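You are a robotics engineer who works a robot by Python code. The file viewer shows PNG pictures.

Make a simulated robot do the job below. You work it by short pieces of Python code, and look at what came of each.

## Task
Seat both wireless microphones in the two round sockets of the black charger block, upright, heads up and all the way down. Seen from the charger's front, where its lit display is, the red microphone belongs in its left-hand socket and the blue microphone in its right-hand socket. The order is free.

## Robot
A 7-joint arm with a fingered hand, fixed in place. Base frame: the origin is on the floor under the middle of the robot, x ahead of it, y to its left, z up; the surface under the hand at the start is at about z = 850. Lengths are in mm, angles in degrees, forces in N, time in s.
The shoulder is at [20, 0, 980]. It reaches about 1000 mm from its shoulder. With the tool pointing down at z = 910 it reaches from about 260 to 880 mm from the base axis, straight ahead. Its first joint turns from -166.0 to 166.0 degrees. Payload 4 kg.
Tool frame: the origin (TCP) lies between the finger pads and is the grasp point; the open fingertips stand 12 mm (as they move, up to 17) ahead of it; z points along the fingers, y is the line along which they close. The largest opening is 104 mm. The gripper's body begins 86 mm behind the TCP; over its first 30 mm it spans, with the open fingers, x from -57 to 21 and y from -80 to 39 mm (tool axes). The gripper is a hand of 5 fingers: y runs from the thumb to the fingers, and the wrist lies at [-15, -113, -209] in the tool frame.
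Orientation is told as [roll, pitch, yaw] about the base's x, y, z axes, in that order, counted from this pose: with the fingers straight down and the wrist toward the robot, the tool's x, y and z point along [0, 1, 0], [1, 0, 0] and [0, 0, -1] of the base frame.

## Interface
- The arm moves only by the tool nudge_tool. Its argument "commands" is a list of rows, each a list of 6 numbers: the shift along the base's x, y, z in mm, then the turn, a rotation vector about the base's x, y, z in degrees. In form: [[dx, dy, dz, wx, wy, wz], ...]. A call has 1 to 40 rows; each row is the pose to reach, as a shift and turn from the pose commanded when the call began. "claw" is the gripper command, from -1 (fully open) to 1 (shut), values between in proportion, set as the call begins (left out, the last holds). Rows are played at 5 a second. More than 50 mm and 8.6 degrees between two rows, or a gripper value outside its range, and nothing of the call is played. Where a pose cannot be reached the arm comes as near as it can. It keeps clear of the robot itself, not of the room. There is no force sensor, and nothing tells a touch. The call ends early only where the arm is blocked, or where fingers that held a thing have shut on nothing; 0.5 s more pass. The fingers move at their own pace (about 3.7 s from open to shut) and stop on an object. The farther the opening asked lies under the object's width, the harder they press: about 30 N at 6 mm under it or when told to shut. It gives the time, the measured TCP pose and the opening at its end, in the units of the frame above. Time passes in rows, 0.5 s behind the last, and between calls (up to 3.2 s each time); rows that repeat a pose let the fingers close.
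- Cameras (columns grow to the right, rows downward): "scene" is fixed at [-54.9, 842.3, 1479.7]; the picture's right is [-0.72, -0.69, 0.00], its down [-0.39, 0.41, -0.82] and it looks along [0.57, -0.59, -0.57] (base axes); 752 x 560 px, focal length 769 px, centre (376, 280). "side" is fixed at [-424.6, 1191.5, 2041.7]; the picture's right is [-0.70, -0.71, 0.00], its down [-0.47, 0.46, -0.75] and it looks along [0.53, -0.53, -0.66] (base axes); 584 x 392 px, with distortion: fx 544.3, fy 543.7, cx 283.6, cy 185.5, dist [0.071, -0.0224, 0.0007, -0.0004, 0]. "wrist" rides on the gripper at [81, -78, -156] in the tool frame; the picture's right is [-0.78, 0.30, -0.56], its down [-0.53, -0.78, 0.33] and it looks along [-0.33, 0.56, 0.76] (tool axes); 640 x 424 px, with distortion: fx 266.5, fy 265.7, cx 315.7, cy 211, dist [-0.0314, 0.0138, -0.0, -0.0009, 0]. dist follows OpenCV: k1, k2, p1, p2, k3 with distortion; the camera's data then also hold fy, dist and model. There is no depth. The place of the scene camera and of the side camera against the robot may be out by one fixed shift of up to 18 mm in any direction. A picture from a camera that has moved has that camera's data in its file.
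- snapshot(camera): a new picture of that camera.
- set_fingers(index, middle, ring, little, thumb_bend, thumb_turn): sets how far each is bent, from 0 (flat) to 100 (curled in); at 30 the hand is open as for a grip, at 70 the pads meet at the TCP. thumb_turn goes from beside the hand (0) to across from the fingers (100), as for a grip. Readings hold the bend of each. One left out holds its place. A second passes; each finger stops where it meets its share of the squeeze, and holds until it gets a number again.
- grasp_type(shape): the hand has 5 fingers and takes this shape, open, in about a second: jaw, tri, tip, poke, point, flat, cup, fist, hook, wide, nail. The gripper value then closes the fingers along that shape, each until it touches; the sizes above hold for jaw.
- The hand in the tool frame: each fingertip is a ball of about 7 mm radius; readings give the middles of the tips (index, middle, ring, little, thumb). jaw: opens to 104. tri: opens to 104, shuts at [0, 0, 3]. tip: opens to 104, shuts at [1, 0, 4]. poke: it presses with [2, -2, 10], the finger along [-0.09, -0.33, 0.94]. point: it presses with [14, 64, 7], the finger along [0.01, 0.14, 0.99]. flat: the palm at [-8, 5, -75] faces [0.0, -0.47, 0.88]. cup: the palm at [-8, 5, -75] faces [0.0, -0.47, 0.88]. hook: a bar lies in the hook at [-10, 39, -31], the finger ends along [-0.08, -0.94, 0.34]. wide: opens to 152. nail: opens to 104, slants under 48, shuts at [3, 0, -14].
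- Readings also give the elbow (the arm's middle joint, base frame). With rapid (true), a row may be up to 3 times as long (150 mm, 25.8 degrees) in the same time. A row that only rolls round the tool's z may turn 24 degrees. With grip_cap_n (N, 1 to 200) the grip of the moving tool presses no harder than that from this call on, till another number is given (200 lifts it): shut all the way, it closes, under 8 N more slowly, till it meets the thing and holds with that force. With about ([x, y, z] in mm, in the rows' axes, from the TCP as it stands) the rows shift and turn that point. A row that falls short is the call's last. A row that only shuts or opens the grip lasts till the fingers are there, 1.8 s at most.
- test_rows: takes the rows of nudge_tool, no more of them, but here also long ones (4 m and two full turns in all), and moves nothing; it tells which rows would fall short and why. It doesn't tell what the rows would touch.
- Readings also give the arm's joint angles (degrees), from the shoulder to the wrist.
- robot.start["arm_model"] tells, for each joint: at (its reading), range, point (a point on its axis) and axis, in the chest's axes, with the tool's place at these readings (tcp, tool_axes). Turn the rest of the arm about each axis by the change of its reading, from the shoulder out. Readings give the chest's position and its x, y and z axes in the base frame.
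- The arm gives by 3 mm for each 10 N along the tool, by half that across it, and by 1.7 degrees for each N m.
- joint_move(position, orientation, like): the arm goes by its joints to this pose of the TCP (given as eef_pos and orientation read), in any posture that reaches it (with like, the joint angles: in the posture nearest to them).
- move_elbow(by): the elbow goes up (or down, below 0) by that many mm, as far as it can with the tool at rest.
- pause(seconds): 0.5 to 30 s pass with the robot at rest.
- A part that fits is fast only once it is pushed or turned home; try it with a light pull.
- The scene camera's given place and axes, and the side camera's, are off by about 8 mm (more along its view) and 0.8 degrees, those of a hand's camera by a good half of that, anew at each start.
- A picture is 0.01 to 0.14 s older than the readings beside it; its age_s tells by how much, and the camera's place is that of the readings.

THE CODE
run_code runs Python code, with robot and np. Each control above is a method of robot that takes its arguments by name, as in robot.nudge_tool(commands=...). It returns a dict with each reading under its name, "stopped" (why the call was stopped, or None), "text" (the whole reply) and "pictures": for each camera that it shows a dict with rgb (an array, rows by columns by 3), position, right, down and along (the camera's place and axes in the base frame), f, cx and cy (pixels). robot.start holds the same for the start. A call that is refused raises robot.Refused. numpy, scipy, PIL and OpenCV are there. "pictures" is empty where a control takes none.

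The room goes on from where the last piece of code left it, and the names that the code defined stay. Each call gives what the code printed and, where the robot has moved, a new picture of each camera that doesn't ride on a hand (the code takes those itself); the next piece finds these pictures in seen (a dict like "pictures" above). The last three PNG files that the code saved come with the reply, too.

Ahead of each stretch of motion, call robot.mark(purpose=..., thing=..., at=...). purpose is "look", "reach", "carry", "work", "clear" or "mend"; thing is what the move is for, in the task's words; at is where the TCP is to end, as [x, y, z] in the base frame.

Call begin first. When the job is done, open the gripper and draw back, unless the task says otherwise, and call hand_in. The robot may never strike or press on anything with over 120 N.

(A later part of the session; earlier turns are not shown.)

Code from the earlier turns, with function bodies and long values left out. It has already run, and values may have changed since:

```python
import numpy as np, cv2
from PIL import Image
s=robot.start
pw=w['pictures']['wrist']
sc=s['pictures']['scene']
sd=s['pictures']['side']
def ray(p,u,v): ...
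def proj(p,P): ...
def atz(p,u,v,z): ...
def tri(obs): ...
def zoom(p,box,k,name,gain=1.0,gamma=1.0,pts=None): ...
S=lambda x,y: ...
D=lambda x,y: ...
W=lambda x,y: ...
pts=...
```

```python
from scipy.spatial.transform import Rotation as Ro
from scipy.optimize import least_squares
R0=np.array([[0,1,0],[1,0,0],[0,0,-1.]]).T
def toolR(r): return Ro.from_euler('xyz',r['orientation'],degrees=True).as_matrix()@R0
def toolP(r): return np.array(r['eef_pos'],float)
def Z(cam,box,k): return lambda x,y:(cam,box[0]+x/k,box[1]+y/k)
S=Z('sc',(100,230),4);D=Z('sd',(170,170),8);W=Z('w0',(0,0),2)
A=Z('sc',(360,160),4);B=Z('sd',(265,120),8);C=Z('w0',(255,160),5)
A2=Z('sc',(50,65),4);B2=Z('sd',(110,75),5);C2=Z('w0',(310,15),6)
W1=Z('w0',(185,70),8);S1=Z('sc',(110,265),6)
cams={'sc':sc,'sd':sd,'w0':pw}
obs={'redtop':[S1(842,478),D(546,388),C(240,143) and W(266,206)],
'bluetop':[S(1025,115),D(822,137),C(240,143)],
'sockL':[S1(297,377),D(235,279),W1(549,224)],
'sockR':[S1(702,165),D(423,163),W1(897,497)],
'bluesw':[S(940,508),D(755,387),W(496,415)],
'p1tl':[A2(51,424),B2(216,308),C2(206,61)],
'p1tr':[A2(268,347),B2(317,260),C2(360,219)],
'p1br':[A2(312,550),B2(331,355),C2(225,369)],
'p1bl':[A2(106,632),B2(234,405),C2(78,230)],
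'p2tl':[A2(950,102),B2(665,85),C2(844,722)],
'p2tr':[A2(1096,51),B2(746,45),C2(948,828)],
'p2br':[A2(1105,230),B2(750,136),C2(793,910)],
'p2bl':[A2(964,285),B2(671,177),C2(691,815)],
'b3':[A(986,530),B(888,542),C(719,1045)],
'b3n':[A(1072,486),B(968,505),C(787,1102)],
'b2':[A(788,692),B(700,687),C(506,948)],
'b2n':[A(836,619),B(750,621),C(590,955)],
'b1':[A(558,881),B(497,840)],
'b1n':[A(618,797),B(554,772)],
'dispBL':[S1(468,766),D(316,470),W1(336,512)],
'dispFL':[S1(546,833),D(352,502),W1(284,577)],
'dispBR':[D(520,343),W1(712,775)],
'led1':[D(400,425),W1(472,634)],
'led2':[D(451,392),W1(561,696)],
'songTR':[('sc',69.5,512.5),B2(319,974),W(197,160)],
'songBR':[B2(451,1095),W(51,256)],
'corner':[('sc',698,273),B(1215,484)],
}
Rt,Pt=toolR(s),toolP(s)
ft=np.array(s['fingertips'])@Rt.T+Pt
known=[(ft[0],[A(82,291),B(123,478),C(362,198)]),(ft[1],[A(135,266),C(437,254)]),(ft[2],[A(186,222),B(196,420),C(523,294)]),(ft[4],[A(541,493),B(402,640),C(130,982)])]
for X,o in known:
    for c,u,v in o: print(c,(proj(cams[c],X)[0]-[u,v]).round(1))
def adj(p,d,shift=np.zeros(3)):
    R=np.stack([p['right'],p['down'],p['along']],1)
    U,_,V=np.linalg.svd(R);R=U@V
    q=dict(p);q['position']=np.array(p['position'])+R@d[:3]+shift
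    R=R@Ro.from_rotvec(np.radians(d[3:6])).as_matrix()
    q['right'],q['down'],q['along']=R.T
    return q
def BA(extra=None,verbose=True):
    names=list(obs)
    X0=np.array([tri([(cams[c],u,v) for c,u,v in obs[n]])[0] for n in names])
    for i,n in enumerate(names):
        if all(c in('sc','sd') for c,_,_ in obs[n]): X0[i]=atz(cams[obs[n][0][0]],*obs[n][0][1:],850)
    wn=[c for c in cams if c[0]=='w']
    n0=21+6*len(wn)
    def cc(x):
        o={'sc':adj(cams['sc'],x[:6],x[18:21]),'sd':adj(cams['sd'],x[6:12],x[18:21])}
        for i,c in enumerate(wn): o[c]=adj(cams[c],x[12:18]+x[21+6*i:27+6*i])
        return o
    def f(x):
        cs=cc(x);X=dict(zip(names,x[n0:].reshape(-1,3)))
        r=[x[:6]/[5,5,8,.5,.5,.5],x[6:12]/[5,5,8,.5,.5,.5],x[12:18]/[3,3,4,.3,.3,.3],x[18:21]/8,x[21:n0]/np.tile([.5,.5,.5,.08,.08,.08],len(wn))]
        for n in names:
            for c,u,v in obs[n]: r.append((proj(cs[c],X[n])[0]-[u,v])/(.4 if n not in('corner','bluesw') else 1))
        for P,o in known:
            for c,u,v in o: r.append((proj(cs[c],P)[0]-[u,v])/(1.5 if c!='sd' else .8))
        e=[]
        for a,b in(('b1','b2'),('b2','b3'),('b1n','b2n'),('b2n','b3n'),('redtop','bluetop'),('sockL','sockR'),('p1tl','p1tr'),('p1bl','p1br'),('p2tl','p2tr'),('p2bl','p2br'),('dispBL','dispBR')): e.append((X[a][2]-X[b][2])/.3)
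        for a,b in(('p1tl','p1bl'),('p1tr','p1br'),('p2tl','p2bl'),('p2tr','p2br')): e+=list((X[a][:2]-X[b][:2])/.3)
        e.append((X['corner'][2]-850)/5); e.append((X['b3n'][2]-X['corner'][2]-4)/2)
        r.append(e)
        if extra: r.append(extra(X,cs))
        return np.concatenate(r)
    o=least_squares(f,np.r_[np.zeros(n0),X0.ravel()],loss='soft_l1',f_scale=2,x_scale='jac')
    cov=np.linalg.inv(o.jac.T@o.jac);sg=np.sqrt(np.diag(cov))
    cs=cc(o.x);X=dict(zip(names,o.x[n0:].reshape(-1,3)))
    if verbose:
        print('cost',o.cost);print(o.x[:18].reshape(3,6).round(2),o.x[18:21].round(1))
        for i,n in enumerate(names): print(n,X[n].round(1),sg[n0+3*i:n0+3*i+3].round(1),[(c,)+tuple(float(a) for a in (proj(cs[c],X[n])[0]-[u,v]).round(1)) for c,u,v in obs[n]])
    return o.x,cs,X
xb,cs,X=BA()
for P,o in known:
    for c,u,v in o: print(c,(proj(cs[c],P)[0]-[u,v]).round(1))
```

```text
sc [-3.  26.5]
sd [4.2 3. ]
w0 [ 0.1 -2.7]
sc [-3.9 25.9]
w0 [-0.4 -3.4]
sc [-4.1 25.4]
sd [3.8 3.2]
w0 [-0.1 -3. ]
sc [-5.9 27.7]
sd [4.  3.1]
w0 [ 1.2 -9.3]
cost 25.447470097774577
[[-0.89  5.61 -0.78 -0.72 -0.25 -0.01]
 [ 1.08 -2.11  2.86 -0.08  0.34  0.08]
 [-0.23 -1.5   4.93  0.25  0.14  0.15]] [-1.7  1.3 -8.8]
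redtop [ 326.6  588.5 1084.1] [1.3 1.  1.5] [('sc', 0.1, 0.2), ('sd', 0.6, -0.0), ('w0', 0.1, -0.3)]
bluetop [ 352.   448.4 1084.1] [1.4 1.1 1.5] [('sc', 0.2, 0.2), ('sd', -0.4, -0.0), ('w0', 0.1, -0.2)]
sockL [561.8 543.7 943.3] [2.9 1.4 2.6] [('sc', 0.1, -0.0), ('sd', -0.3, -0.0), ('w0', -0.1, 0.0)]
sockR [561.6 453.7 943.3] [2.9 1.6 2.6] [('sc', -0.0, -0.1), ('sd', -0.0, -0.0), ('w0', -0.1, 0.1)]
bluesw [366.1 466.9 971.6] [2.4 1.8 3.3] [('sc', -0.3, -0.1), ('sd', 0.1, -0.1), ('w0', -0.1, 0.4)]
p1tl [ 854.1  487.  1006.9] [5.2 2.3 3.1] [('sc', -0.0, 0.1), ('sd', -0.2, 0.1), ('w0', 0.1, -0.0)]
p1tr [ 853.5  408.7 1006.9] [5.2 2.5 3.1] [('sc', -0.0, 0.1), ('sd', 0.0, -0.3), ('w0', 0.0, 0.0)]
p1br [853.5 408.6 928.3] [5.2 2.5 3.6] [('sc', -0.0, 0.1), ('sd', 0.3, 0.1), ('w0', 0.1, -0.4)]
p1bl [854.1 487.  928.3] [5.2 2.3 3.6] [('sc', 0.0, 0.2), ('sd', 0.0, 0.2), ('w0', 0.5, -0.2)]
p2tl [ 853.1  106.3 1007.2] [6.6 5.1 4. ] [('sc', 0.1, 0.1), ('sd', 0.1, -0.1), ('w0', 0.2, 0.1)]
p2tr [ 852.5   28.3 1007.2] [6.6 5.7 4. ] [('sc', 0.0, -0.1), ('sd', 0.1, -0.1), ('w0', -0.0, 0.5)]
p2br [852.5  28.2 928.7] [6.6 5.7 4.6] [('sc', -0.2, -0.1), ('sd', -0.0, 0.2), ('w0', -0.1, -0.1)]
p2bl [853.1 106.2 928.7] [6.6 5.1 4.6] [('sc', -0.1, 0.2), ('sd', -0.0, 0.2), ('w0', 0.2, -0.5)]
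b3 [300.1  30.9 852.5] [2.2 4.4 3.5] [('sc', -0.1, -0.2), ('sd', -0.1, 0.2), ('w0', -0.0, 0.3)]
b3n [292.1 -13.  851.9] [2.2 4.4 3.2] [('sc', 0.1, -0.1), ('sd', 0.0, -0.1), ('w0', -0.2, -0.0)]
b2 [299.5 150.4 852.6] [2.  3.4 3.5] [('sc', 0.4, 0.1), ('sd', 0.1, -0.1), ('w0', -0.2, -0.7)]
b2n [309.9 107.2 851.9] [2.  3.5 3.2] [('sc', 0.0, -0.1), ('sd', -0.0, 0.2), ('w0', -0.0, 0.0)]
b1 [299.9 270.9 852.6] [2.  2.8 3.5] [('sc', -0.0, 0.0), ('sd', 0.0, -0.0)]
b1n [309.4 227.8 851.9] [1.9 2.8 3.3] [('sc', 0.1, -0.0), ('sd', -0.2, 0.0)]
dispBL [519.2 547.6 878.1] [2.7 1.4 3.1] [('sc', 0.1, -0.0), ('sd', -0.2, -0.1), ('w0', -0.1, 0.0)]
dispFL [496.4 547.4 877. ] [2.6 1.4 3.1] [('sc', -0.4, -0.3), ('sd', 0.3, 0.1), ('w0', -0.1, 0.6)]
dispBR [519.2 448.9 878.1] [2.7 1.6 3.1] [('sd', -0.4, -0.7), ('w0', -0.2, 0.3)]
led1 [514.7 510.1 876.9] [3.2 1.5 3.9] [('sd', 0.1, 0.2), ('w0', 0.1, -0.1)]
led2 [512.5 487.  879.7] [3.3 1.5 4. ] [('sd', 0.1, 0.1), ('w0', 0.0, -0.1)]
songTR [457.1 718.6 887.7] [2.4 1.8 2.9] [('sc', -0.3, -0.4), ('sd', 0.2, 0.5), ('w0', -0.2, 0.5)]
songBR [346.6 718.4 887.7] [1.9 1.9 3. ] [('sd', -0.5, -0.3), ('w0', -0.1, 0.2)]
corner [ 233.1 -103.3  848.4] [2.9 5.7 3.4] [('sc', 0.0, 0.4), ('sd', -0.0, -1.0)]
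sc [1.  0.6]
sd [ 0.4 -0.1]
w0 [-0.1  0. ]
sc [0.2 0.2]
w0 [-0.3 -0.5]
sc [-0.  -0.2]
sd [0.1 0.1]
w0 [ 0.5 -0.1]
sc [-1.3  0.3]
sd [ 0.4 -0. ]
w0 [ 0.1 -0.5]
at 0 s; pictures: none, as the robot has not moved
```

```python
def axdist(p,u,v,c):
    o,d=ray(p,u,v); t=((c[:2]-o[:2])@d[:2])/(d[:2]@d[:2]); P=o+t*d
    n=np.array([d[1],-d[0]]);n/=np.linalg.norm(n)
    return round(float((P[:2]-c[:2])@n),1),round(float(P[2]),1)
im=sc['rgb'].astype(float)
for nm,c,rows,cols,fn in(('red',X['redtop'],range(420,535,10),(225,305),lambda a:a[...,0]-a[...,1]),('blue',X['bluetop'],range(326,446,10),(332,388),lambda a:a[...,2]-a[...,0])):
    for v in rows:
        a=fn(im[v,cols[0]:cols[1]]);lo=a[-3:].mean();ii=np.where(a>lo+.45*(a.max()-lo))[0];l,r=ii[0],ii[-1]
        tl=(a[l+2]+a[l-3])/2;tr=(a[r-2]+a[r+3])/2
        ul=np.interp(tl,a[l-2:l+2],np.arange(l-2,l+2));ur=np.interp(tr,a[r-1:r+3][::-1],np.arange(r-1,r+3)[::-1])
        print(nm,v,axdist(cs['sc'],cols[0]+ul+.5,v+.5,c),axdist(cs['sc'],cols[0]+ur+.5,v+.5,c))
for q in (S1(648,640),S1(1074,640)): print(axdist(cs['sc'],*q[1:],X['redtop']))
print('topdisc',[atz(cs['sc'],*q[1:],1084).round(1) for q in (S1(743,490),S1(938,465))])
print('redsw',tri([(cs['sc'],*S(545,897)[1:]),(cs['sd'],*D(496,655)[1:])]),axdist(cs['sc'],*S(545,897)[1:],X['redtop']),axdist(cs['sc'],*S(518,890)[1:],X['redtop']),atz(cs['sc'],*S(545,897)[1:],971.6))
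print('inner',[ (atz(cs['sc'],*S1(*q)[1:],943.3)-X['sockL']).round(1)[:2] for q in ((150,382),(200,428),(240,463),(275,467),(310,461),(380,420),(435,380),(444,357),(400,322),(340,288),(290,295),(220,330))])
print('outer',[ (atz(cs['sc'],*S1(*q)[1:],943.3)-X['sockL']).round(1)[:2] for q in ((133,385),(190,445),(265,492),(390,437),(466,360),(410,310),(340,276),(215,320))])
print('foot',atz(cs['sc'],*S(700,1286)[1:],850),atz(cs['sc'],*S(1042,898)[1:],850))
def circ(c,r,z,n=40):
    a=np.linspace(0,2*np.pi,n,endpoint=False);return np.c_[c[0]+r*np.cos(a),c[1]+r*np.sin(a),np.full(n,z)]
P=np.vstack([circ(X[k],r,z) for k in('redtop','bluetop') for r,z in((12,1084),(27,1053),(17,1028),(17,850))])
zoom(sc,(200,240,400,560),4,'a.png',gamma=.7,pts=proj(cs['sc'],P))
zoom(pw,(75,70,325,270),5,'b.png',gamma=.7,pts=proj(cs['w0'],P))
```

```text
red 420 (-17.5, 1006.6) (17.9, 999.0)
red 430 (-17.8, 995.0) (17.9, 987.1)
red 440 (-17.4, 982.9) (17.9, 974.9)
red 450 (-15.1, 970.0) (17.8, 962.5)
red 460 (-16.4, 957.9) (17.9, 949.8)
red 470 (-17.6, 945.5) (17.9, 936.8)
red 480 (-17.4, 932.4) (17.9, 923.5)
red 490 (-17.8, 919.1) (17.8, 909.9)
red 500 (-17.4, 905.3) (17.8, 896.0)
red 510 (-17.8, 891.5) (17.8, 881.8)
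red 520 (-16.6, 876.7) (17.8, 867.3)
red 530 (-16.1, 861.9) (17.7, 852.4)
blue 326 (-17.4, 1007.7) (18.3, 1006.7)
blue 336 (-17.5, 995.4) (18.3, 994.4)
blue 346 (-17.3, 982.8) (18.3, 981.8)
blue 356 (-16.9, 970.0) (18.2, 969.0)
blue 366 (-17.0, 957.0) (18.2, 956.0)
blue 376 (-17.4, 943.7) (18.2, 942.6)
blue 386 (-17.5, 930.1) (18.2, 929.0)
blue 396 (-17.1, 916.3) (18.2, 915.1)
blue 406 (-17.3, 902.1) (18.1, 901.0)
blue 416 (-16.9, 887.6) (18.1, 886.5)
blue 426 (-16.9, 872.9) (18.1, 871.7)
blue 436 (-17.2, 857.9) (18.0, 856.6)
(-27.2, 1063.1)
(27.5, 1052.6)
topdisc [array([ 334.1,  598.6, 1084. ]), array([ 320. ,  578.2, 1084. ])]
redsw (array([343.4, 605.6, 961.7]), [0.1, 0.1]) (-23.3, 968.0) (-28.6, 972.0) [335.70153119 610.19002231 971.6       ]
inner [array([17.9, 19.3]), array([ 0.1, 20.2]), array([-13.5,  20.6]), array([-18.9,  16.9]), array([-21.9,  11.7]), array([-21.2,  -3.3]), array([-18.7, -16.6]), array([-14.3, -21.6]), array([  0.2, -21.9]), array([ 16.8, -20. ]), array([ 21.6, -12.4]), array([21.9,  2.3])]
outer [array([19.3, 21.9]), array([-2.8, 24. ]), array([-23.4,  21.9]), array([-26.5,  -1.8]), array([-17.9, -23.8]), array([  1.9, -25.2]), array([ 19.9, -22.1]), array([25.2,  1.3])]
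foot [312.15985129 599.8369834  850.        ] [338.2212327  461.75503996 850.        ]
at 0 s; pictures: a.png, b.png
```

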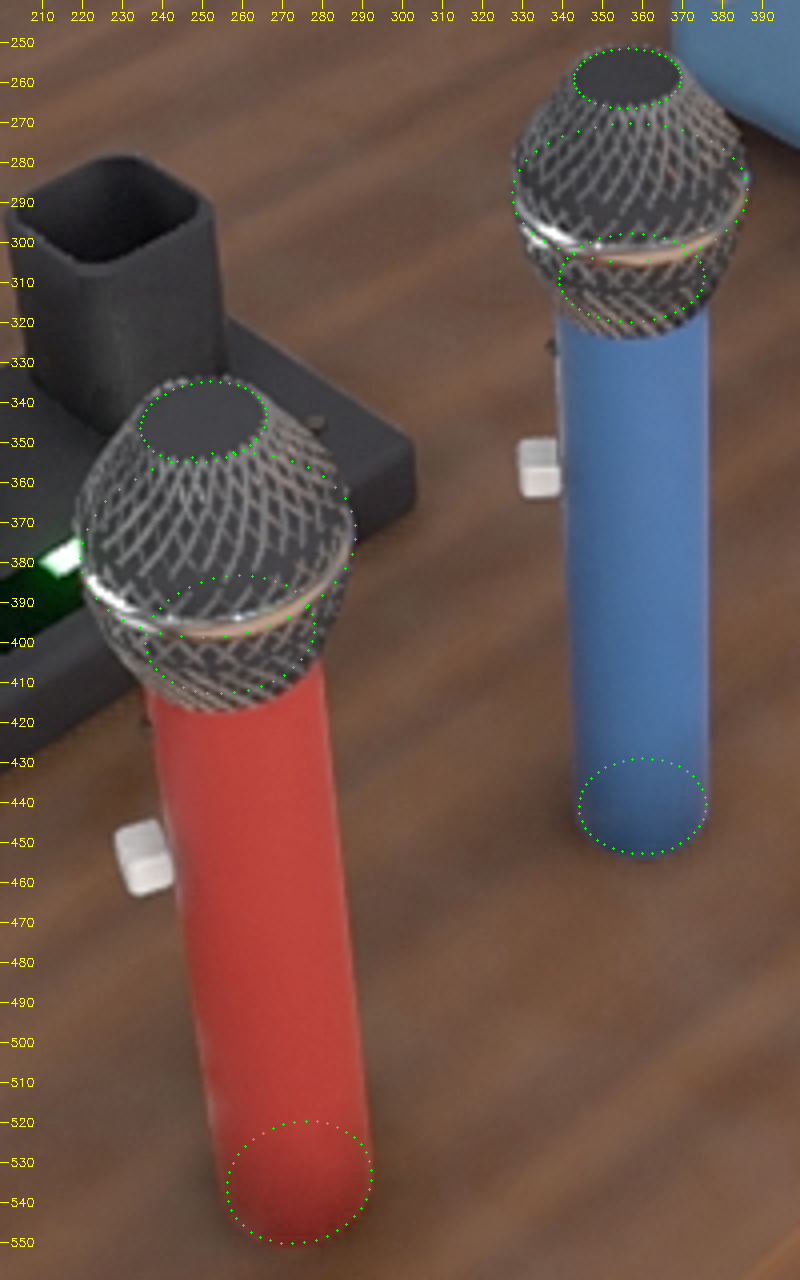

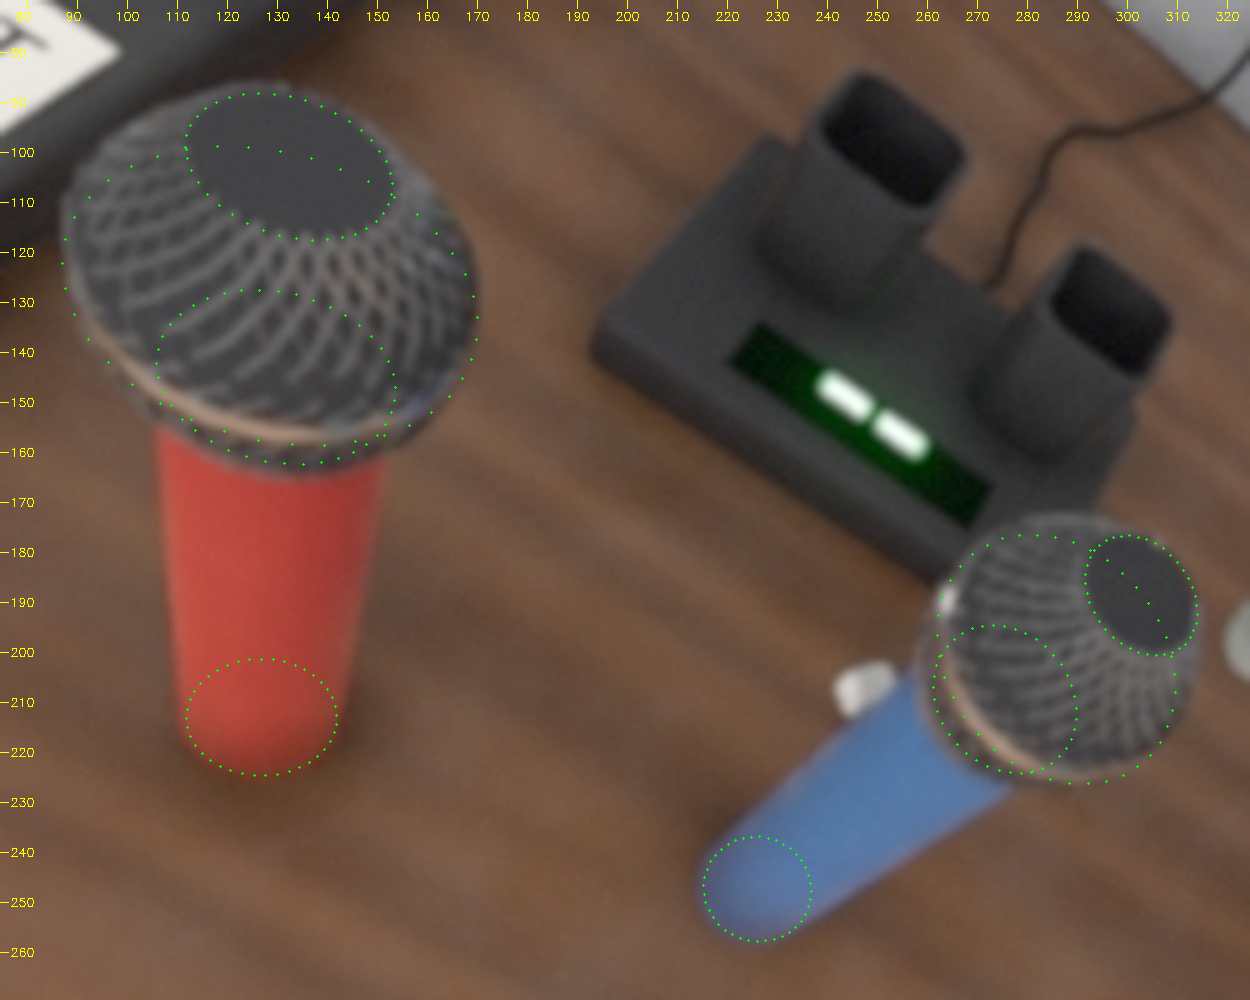

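```python
def sideR(a):
    a=np.radians(a);z=np.array([np.cos(a),np.sin(a),0]);x=np.array([0,0,1.]);return np.stack([x,np.cross(z,x),z],1)
cmdP=toolP(s).copy();cmdR=R0.copy()
def rows_of(path): return [list(map(float,np.r_[P-cmdP,np.degrees(Ro.from_matrix(R@cmdR.T).as_rotvec())])) for P,R in path]
def go(path,**k):
    global cmdP,cmdR,last
    r=robot.nudge_tool(commands=rows_of(path),**k);last=r
    cmdP,cmdR=np.array(path[-1][0],float),path[-1][1].copy()
    print(r['text']);print('cmd',cmdP.round(1),'err',(toolP(r)-cmdP).round(1),np.degrees(Ro.from_matrix(toolR(r)@cmdR.T).as_rotvec()).round(2),'stopped',r['stopped'])
    return r
def slerp(Ra,Rb,t): return Ro.from_rotvec(Ro.from_matrix(Rb@Ra.T).as_rotvec()*t).as_matrix()@Ra
def bez(C,t):
    C=[np.array(c,float) for c in C]
    while len(C)>1: C=[a+(b-a)*t for a,b in zip(C,C[1:])]
    return C[0]
sm=lambda t:(lambda u:u*u*(3-2*u))(min(max(t,0),1))
def micpts(c,z0=850):
    return np.vstack([circ(c,r,z0+h,24) for r,h in [(18,h) for h in range(0,176,10)]+[(23,188),(27.5,205),(23,221),(13,234)]])
def boxclear(P,R,Q,lo=(-58,-68,-129),hi=(24,74,17)):
    q=(Q-P)@R;d=np.maximum(np.maximum(np.array(lo)-q,q-np.array(hi)),0)
    return float(np.linalg.norm(d,axis=1).min())
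red=X['redtop'][:2].copy();blue=X['bluetop'][:2].copy()
Rg=sideR(40);zt=Rg[:,2]
G=np.r_[red,1005]-4*zt
pre=G-50*zt
n=22
path=[(bez([cmdP,cmdP+[-35,35,0],pre-55*zt+[0,0,10],pre],sm(i/n)),slerp(cmdR,Rg,sm(i/(n-2)))) for i in range(1,n+1)]
for P,R in path: print(P.round(),round(boxclear(P,R,micpts(red))),round(boxclear(P,R,micpts(blue))))
print(robot.test_rows(commands=rows_of(path))['text'])
sl=X['sockL'][:2];sr=X['sockR'][:2]
full=path[1::2]+[(G,Rg),(G+[0,0,115],Rg),(np.r_[sl,1120],Rg),(np.r_[sl,1030],Rg),(np.r_[sl,1040]-80*zt,Rg),(np.r_[blue,1005]-80*zt,Rg),(np.r_[blue,1005],Rg),(np.r_[blue,1120],Rg),(np.r_[sr,1120],Rg),(np.r_[sr,1030],Rg)]
print(robot.test_rows(commands=rows_of(full))['text'])
```

```text
[ 275.  430. 1116.] 115 16
[ 273.  432. 1116.] 114 17
[ 270.  435. 1116.] 112 18
[ 267.  439. 1114.] 110 19
[ 264.  444. 1112.] 106 18
[ 260.  450. 1108.] 102 16
[ 257.  457. 1102.] 97 14
[ 254.  465. 1094.] 91 12
[ 252.  473. 1085.] 84 7
[ 251.  482. 1075.] 77 7
[ 251.  491. 1064.] 69 5
[ 253.  501. 1054.] 61 9
[ 255.  509. 1043.] 54 14
[ 258.  518. 1034.] 47 17
[ 262.  526. 1025.] 42 20
[ 266.  533. 1018.] 37 22
[ 271.  539. 1013.] 33 26
[ 275.  544. 1010.] 28 26
[ 279.  548. 1007.] 23 27
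[ 282.  551. 1006.] 20 28
[ 284.  553. 1005.] 17 28
[ 285.  554. 1005.] 17 28
every row is in reach
fingertips at the last pose, as now bent (base frame): [[325.0, 512.0, 1012.0], [326.0, 512.0, 995.0], [323.0, 509.0, 978.0], [307.0, 499.0, 963.0], [249.0, 601.0, 1006.0]]
every row is in reach
fingertips at the last pose, as now bent (base frame): [[601.0, 412.0, 1037.0], [603.0, 412.0, 1020.0], [600.0, 409.0, 1003.0], [584.0, 398.0, 988.0], [525.0, 501.0, 1031.0]]
at 0 s; pictures: scene, side
```

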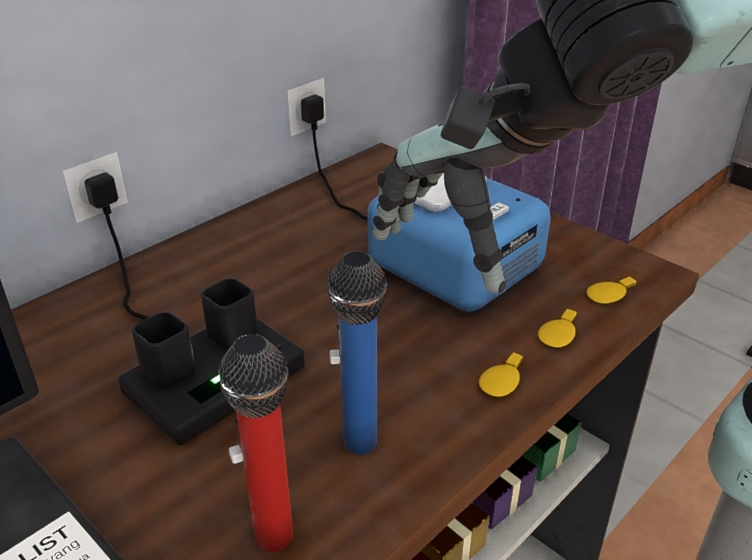

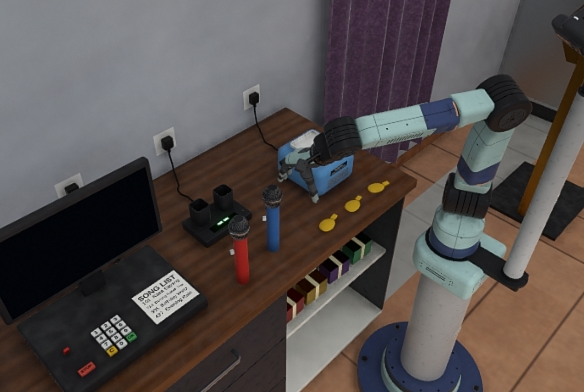

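```python
n=22
path=[(bez([cmdP,cmdP+[-60,40,10],pre-75*zt+[0,0,15],pre],sm(i/n)),slerp(cmdR,Rg,sm(i/(n-1)))) for i in range(1,n+1)]
cl=[(round(boxclear(P,R,micpts(red))),round(boxclear(P,R,micpts(blue)))) for P,R in path];print(cl)
assert np.min(cl)>=15
t=robot.test_rows(commands=rows_of(path))['text'];print(t)
assert 'every row is in reach' in t
robot.mark(purpose='reach',thing='red microphone',at=[float(v) for v in G])
r=go(path,claw=-0.45)
w1=robot.snapshot(camera='wrist')['pictures']['wrist'];r1=r
def wc(p): return adj(p,xb[12:18])
P=np.vstack([circ(X[k],r_,z) for k in('redtop','bluetop') for r_,z in((12,1084),(27,1055),(18,1025),(18,850))]+[circ(X[k],21.5,943.3) for k in('sockL','sockR')]+[np.array(list(X.values()))])
zoom(w1,(0,0,640,424),2,'a.png',gamma=.7,pts=proj(wc(w1),P))
```

```text
[(115, 16), (114, 17), (112, 19), (110, 21), (107, 23), (104, 24), (100, 25), (96, 25), (91, 23), (85, 22), (79, 20), (71, 20), (64, 21), (57, 23), (50, 24), (43, 24), (38, 26), (31, 27), (25, 27), (21, 28), (18, 28), (17, 28)]
every row is in reach
fingertips at the last pose, as now bent (base frame): [[325.0, 512.0, 1012.0], [326.0, 512.0, 995.0], [323.0, 509.0, 978.0], [307.0, 499.0, 963.0], [249.0, 601.0, 1006.0]]
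clock: 4.8
eef_pos: [284.0, 555.5, 1005.0]
orientation: [89.9, -0.1, -50.0]
finger_gap: 74.4
shape: jaw
bend: [41.0, 41.0, 41.0, 41.0, 42.0, 99.0]
fingertips: [[5.4, 45.3, 3.5], [-10.9, 44.4, 4.4], [-28.1, 45.3, 0.2], [-42.2, 47.3, -14.7], [0.1, -46.7, 3.6]]
joint angles: [-134.1, 94.1, -95.2, 96.0, 11.3, 35.9, 170.3]
elbow: [-246.5, 274.1, 953.1]
joints allow a turn about the tool's z of: [110.0, -60.0]
chest position: [-1.3, 1.0, 979.7]
chest axes: [[1.0, 0.0, 0.0], [0.0, 1.0, 0.0], [0.0, 0.0, 1.0]]
cmd [ 285.2  553.8 1005. ] err [-1.2  1.7  0. ] [-0.14  0.01 -0.  ] stopped None
at 5 s; pictures: scene, side, a.png
```

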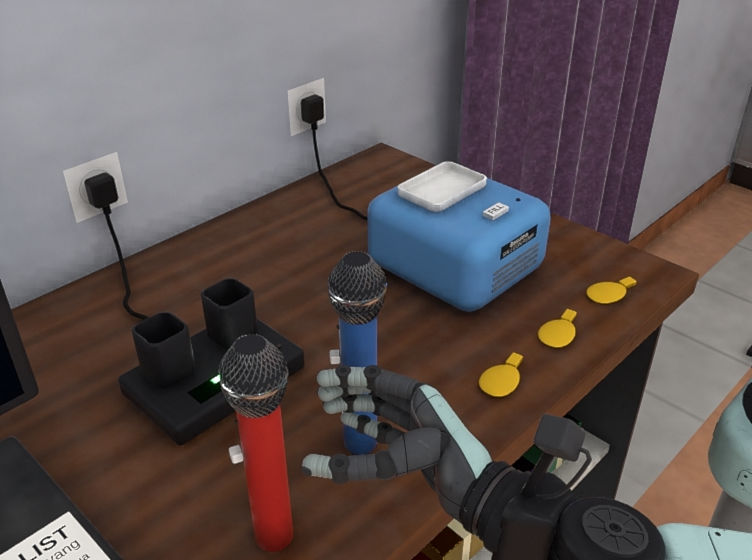

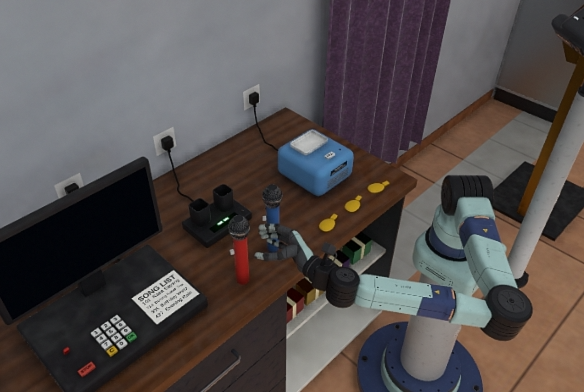

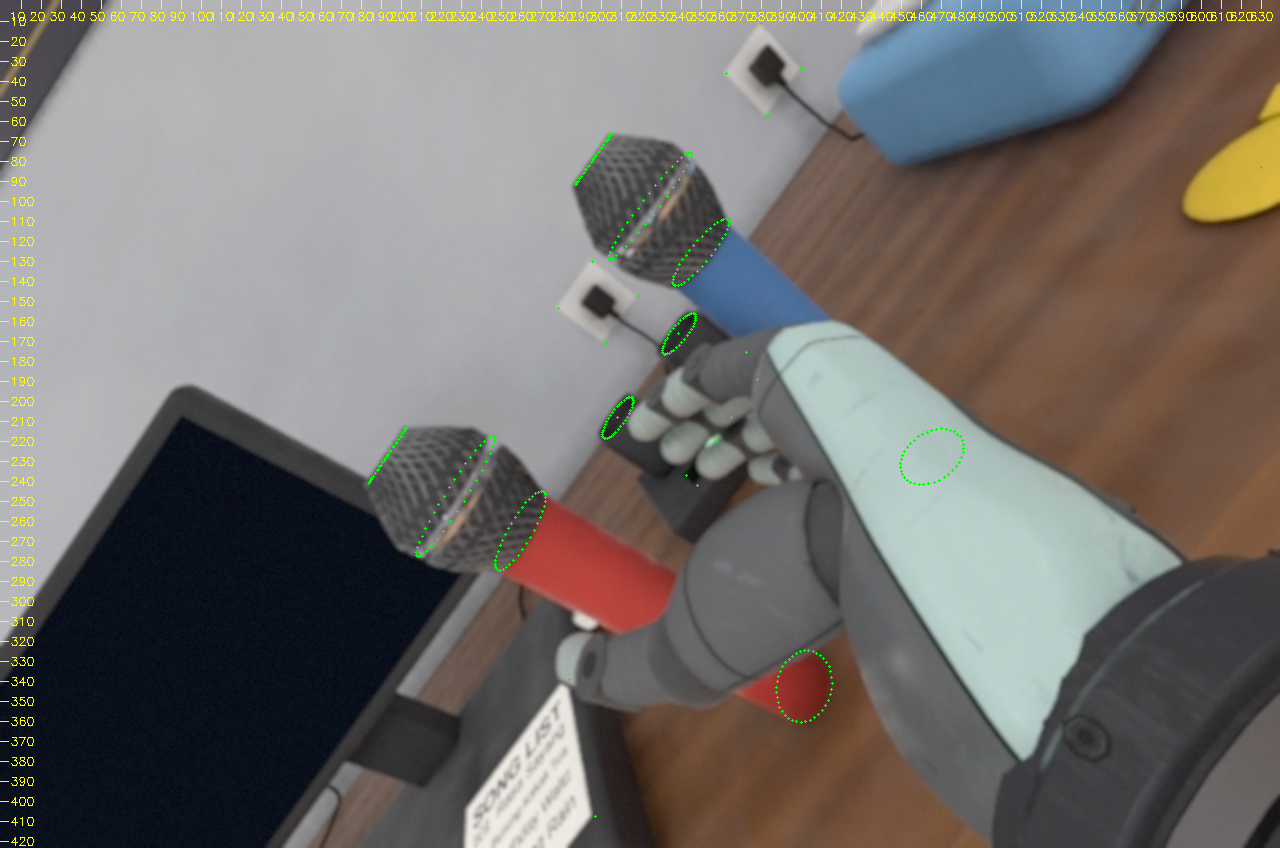

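```python
sc1,sd1=seen['scene'],seen['side']
zoom(w1,(265,115,375,250),8,'a.png',gamma=.6)
zoom(w1,(275,0,415,110),8,'b.png',gamma=.8)
ft1=np.array(r1['fingertips'])@toolR(r1).T+toolP(r1)
zoom(sc1,(280,350,400,490),8,'c.png',gamma=.8,pts=proj(cs['sc'],ft1))
```

```text
at 5 s; pictures: a.png, b.png, c.png
```

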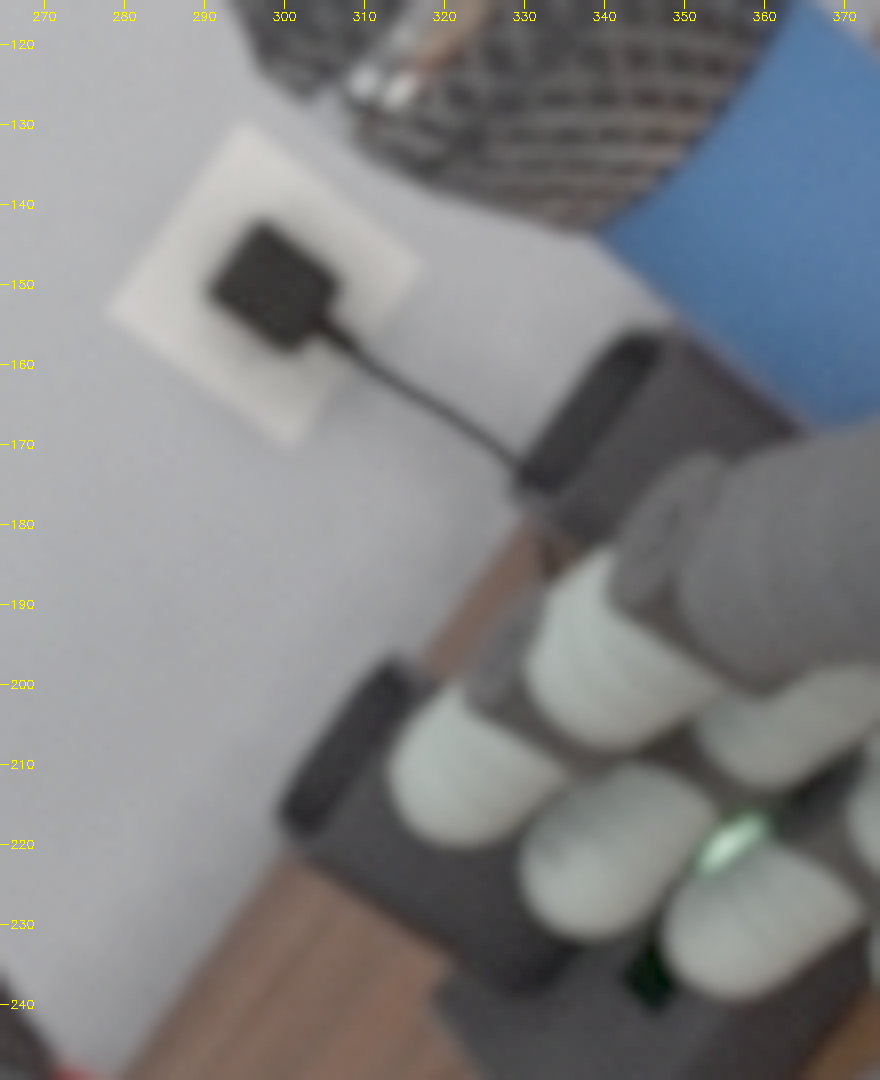

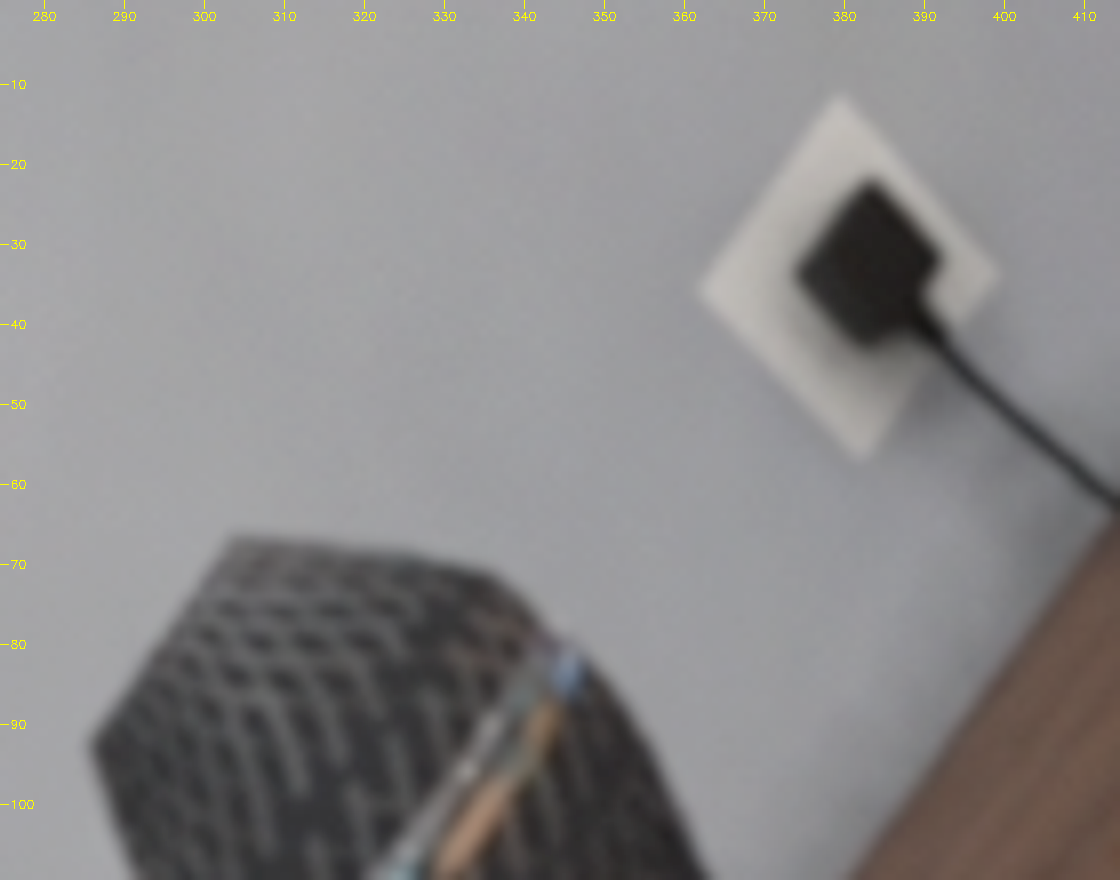

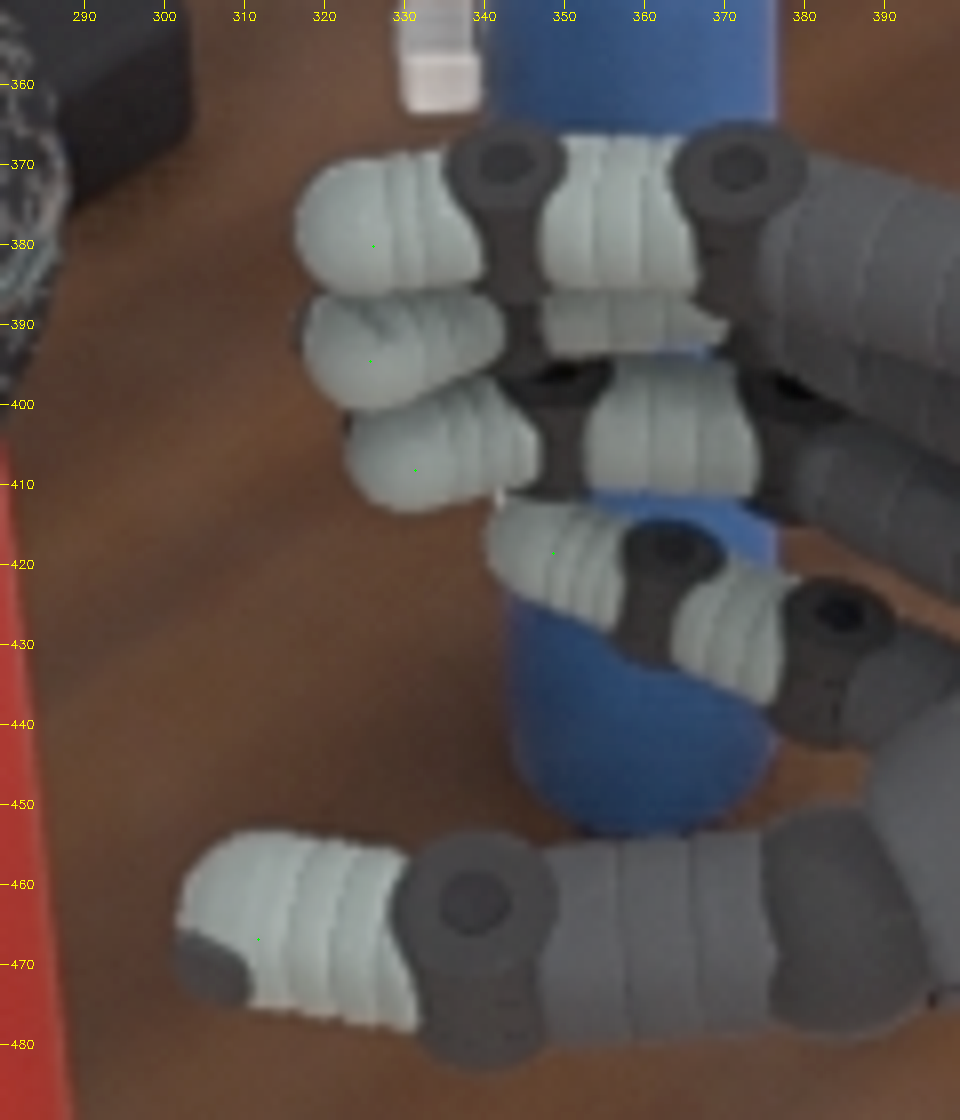

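```python
cams['w1']=w1
E=Z('w1',(265,115),8);F=Z('w1',(275,0),8);H=Z('sc',(280,350),8);WW=Z('w1',(0,0),2)
for k,o in {'p1tl':E(103,310),'p1tr':E(245,119),'p1br':E(426,263),'p1bl':E(294,451),'sockR':E(592,412),'sockL':E(347,747),'p2tl':F(696,290),'p2tr':F(840,90),'p2br':F(1004,273),'p2bl':F(862,465),'bluetop':F(160,641),'redtop':WW(386,456),'dispFL':E(658,1014)}.items(): obs[k].append(o)
known+= [(ft1[0],[H(366,228),E(461,776)]),(ft1[1],[H(370,343),E(590,872)]),(ft1[2],[H(412,448),E(737,928)]),(ft1[4],[H(264,918)])]
xb,cs,X=BA()
for P,o in known:
    for c,u,v in o: print(c,(proj(cs[c],P)[0]-[u,v]).round(1))
```

```text
cost 33.96531732075498
[[-0.93  5.98 -0.83 -0.71 -0.25 -0.  ]
 [ 1.03 -2.07 -0.39 -0.08  0.34  0.09]
 [-0.36 -1.41  3.29  0.22  0.17  0.17]] [-3.7  3.5 -6.7]
redtop [ 326.3  589.7 1084.2] [0.8 0.6 0.7] [('sc', 0.1, 0.2), ('sd', 0.6, -0.0), ('w0', 0.0, -0.3), ('w1', -0.1, -0.2)]
bluetop [ 351.7  449.1 1084.4] [0.8 0.6 0.7] [('sc', 0.2, 0.2), ('sd', -0.4, -0.0), ('w0', 0.0, -0.2), ('w1', 0.2, 0.0)]
sockL [563.5 544.3 942.1] [1.8 0.7 1.2] [('sc', 0.1, 0.0), ('sd', -0.4, -0.0), ('w0', 0.1, 0.2), ('w1', -0.1, 0.2)]
sockR [563.2 453.7 942.1] [1.8 0.9 1.2] [('sc', -0.0, -0.0), ('sd', -0.0, -0.0), ('w0', 0.0, 0.3), ('w1', -0.3, 0.1)]
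bluesw [366.1 467.5 971.2] [2.2 1.6 2.8] [('sc', -0.3, -0.1), ('sd', 0.1, -0.0), ('w0', -0.1, 0.4)]
p1tl [ 856.   487.8 1007. ] [3.5 1.2 1.4] [('sc', -0.0, -0.0), ('sd', -0.2, 0.1), ('w0', 0.1, -0.1), ('w1', 0.6, 0.2)]
p1tr [ 855.5  408.9 1006.9] [3.5 1.4 1.4] [('sc', 0.0, -0.0), ('sd', 0.0, -0.3), ('w0', 0.1, -0.0), ('w1', -0.2, 0.1)]
p1br [855.5 408.9 927.9] [3.5 1.4 1.7] [('sc', 0.0, 0.1), ('sd', 0.4, 0.1), ('w0', 0.1, -0.4), ('w1', -0.1, 0.1)]
p1bl [856.  487.8 927.9] [3.5 1.2 1.7] [('sc', 0.0, 0.3), ('sd', 0.0, 0.3), ('w0', 0.4, -0.2), ('w1', -0.1, -0.3)]
p2tl [ 856.   104.8 1006.7] [4.4 3.2 1.7] [('sc', -0.1, 0.1), ('sd', 0.1, -0.1), ('w0', 0.2, 0.0), ('w1', 0.2, -0.1)]
p2tr [ 855.4   25.9 1006.7] [4.4 3.7 1.8] [('sc', 0.1, -0.1), ('sd', 0.2, -0.2), ('w0', -0.0, 0.5), ('w1', -0.1, 0.1)]
p2br [855.3  25.9 927.5] [4.4 3.7 2.1] [('sc', -0.2, -0.0), ('sd', -0.0, 0.2), ('w0', -0.1, 0.0), ('w1', -0.4, -0.2)]
p2bl [856.  104.7 927.6] [4.4 3.2 2.1] [('sc', -0.2, 0.3), ('sd', -0.1, 0.2), ('w0', 0.1, -0.5), ('w1', 0.2, -0.3)]
b3 [299.6  29.6 851.7] [1.5 3.4 2.8] [('sc', -0.1, -0.2), ('sd', -0.1, 0.2), ('w0', -0.1, 0.3)]
b3n [291.5 -14.3 851.2] [1.4 3.4 2.6] [('sc', 0.1, -0.1), ('sd', 0.1, -0.1), ('w0', -0.2, -0.0)]
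b2 [299.  149.6 851.7] [1.5 2.8 2.8] [('sc', 0.4, 0.0), ('sd', 0.1, -0.1), ('w0', -0.2, -0.7)]
b2n [309.4 106.4 851.2] [1.4 2.8 2.6] [('sc', 0.0, -0.1), ('sd', -0.0, 0.2), ('w0', -0.0, 0.0)]
b1 [299.5 270.7 851.7] [1.6 2.4 2.9] [('sc', -0.0, 0.0), ('sd', 0.0, -0.0)]
b1n [308.9 227.5 851.2] [1.5 2.4 2.7] [('sc', 0.1, -0.0), ('sd', -0.2, 0.0)]
dispBL [519.9 548.6 877.3] [1.9 0.8 1.8] [('sc', 0.1, -0.0), ('sd', -0.2, -0.1), ('w0', -0.1, 0.1)]
dispFL [496.5 548.6 877.1] [1.7 0.7 1.5] [('sc', -0.4, -0.6), ('sd', 0.4, 0.0), ('w0', -0.2, 0.4), ('w1', 0.2, 0.3)]
dispBR [519.9 449.4 877.3] [2.  1.1 1.8] [('sd', -0.4, -0.7), ('w0', -0.2, 0.3)]
led1 [515.3 510.9 876.1] [2.7 1.  3. ] [('sd', 0.1, 0.2), ('w0', 0.1, -0.1)]
led2 [513.1 487.7 878.9] [2.8 1.  3.2] [('sd', 0.1, 0.1), ('w0', 0.1, -0.1)]
songTR [457.4 720.4 887. ] [1.6 0.9 1.6] [('sc', -0.3, -0.4), ('sd', 0.2, 0.5), ('w0', -0.2, 0.5)]
songBR [346.5 720.2 887.1] [1.4 1.2 2. ] [('sd', -0.4, -0.3), ('w0', -0.1, 0.2)]
corner [ 232.1 -104.9  847.7] [2.1 4.9 2.9] [('sc', 0.0, 0.4), ('sd', -0.1, -1.0)]
sc [1.1 0.6]
sd [ 0.5 -0.1]
w0 [0.1 0.2]
sc [0.3 0.2]
w0 [-0.1 -0.4]
sc [-0.  -0.1]
sd [0.1 0.1]
w0 [ 0.4 -0. ]
sc [-1.8 -0.1]
sd [ 0.3 -0.2]
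w0 [ 1.  -1.9]
sc [1. 1.]
w1 [0.6 0.1]
sc [0.1 0.9]
w1 [-1.1 -0. ]
sc [0.4 1.3]
w1 [-0.5  1.3]
sc [-0.6  0.7]
at 5 s; pictures: none, as the robot has not moved
```

```python
red=X['redtop'][:2].copy();blue=X['bluetop'][:2].copy();sl=X['sockL'][:2].copy();sr=X['sockR'][:2].copy()
off=np.array([-0.9,1.2,0])
G=np.r_[red,1005]-1.5*zt-off
p0=cmdP.copy()
robot.mark(purpose='reach',thing='red microphone',at=[float(v) for v in G])
r=go([(p0+(G-p0)*sm(i/6),Rg) for i in range(1,7)])
assert r['stopped'] is None and np.linalg.norm(toolP(r)-off-G)<3
r=go([(G,Rg)],claw=1,grip_cap_n=25)
def micover(c,z0=850): return np.vstack([circ(c,r_,z0+h) for r_,h in((12,234),(27,202),(18,175),(18,0))])
w2=robot.snapshot(camera='wrist')['pictures']['wrist'];s2=robot.snapshot(camera='scene')['pictures']['scene']
zoom(w2,(160,120,480,400),4,'a.png',gamma=.7,pts=proj(wc(w2),micover(red)))
zoom(s2,(190,320,400,560),5,'b.png',gamma=.7,pts=proj(cs['sc'],micover(red)))
```

```text
clock: 6.5
eef_pos: [325.6, 588.4, 1006.3]
orientation: [89.9, -0.1, -50.0]
finger_gap: 74.4
shape: jaw
bend: [41.0, 41.0, 41.0, 41.0, 42.0, 99.0]
fingertips: [[5.4, 45.3, 3.5], [-10.9, 44.4, 4.4], [-28.1, 45.3, 0.2], [-42.2, 47.3, -14.7], [0.1, -46.7, 3.6]]
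joint angles: [-125.5, 99.0, -101.2, 88.3, 24.0, 37.3, 161.8]
elbow: [-200.2, 306.3, 920.8]
joints allow a turn about the tool's z of: [190.0, -60.0]
chest position: [-1.3, 1.0, 979.7]
chest axes: [[1.0, 0.0, 0.0], [0.0, 1.0, 0.0], [0.0, 0.0, 1.0]]
cmd [ 326.1  587.6 1005. ] err [-0.5  0.8  1.3] [-0.14  0.01 -0.  ] stopped None
clock: 9.3
eef_pos: [325.7, 588.2, 1006.2]
orientation: [89.9, -0.5, -49.9]
finger_gap: 23.7
shape: jaw
bend: [60.0, 60.0, 60.0, 65.0, 57.0, 100.0]
fingertips: [[5.8, 20.8, 4.1], [-12.2, 19.3, 3.5], [-27.8, 20.1, 1.3], [-43.0, 15.8, -12.2], [-0.1, -25.4, 3.6]]
joint angles: [-125.5, 99.1, -101.3, 88.4, 23.9, 37.3, 161.7]
elbow: [-200.2, 306.3, 920.8]
joints allow a turn about the tool's z of: [190.0, -60.0]
chest position: [-1.3, 1.0, 979.7]
chest axes: [[1.0, 0.0, 0.0], [0.0, 1.0, 0.0], [0.0, 0.0, 1.0]]
cmd [ 326.1  587.6 1005. ] err [-0.4  0.6  1.2] [-0.45 -0.25  0.1 ] stopped None
at 9 s; pictures: scene, side, a.png, b.png
```

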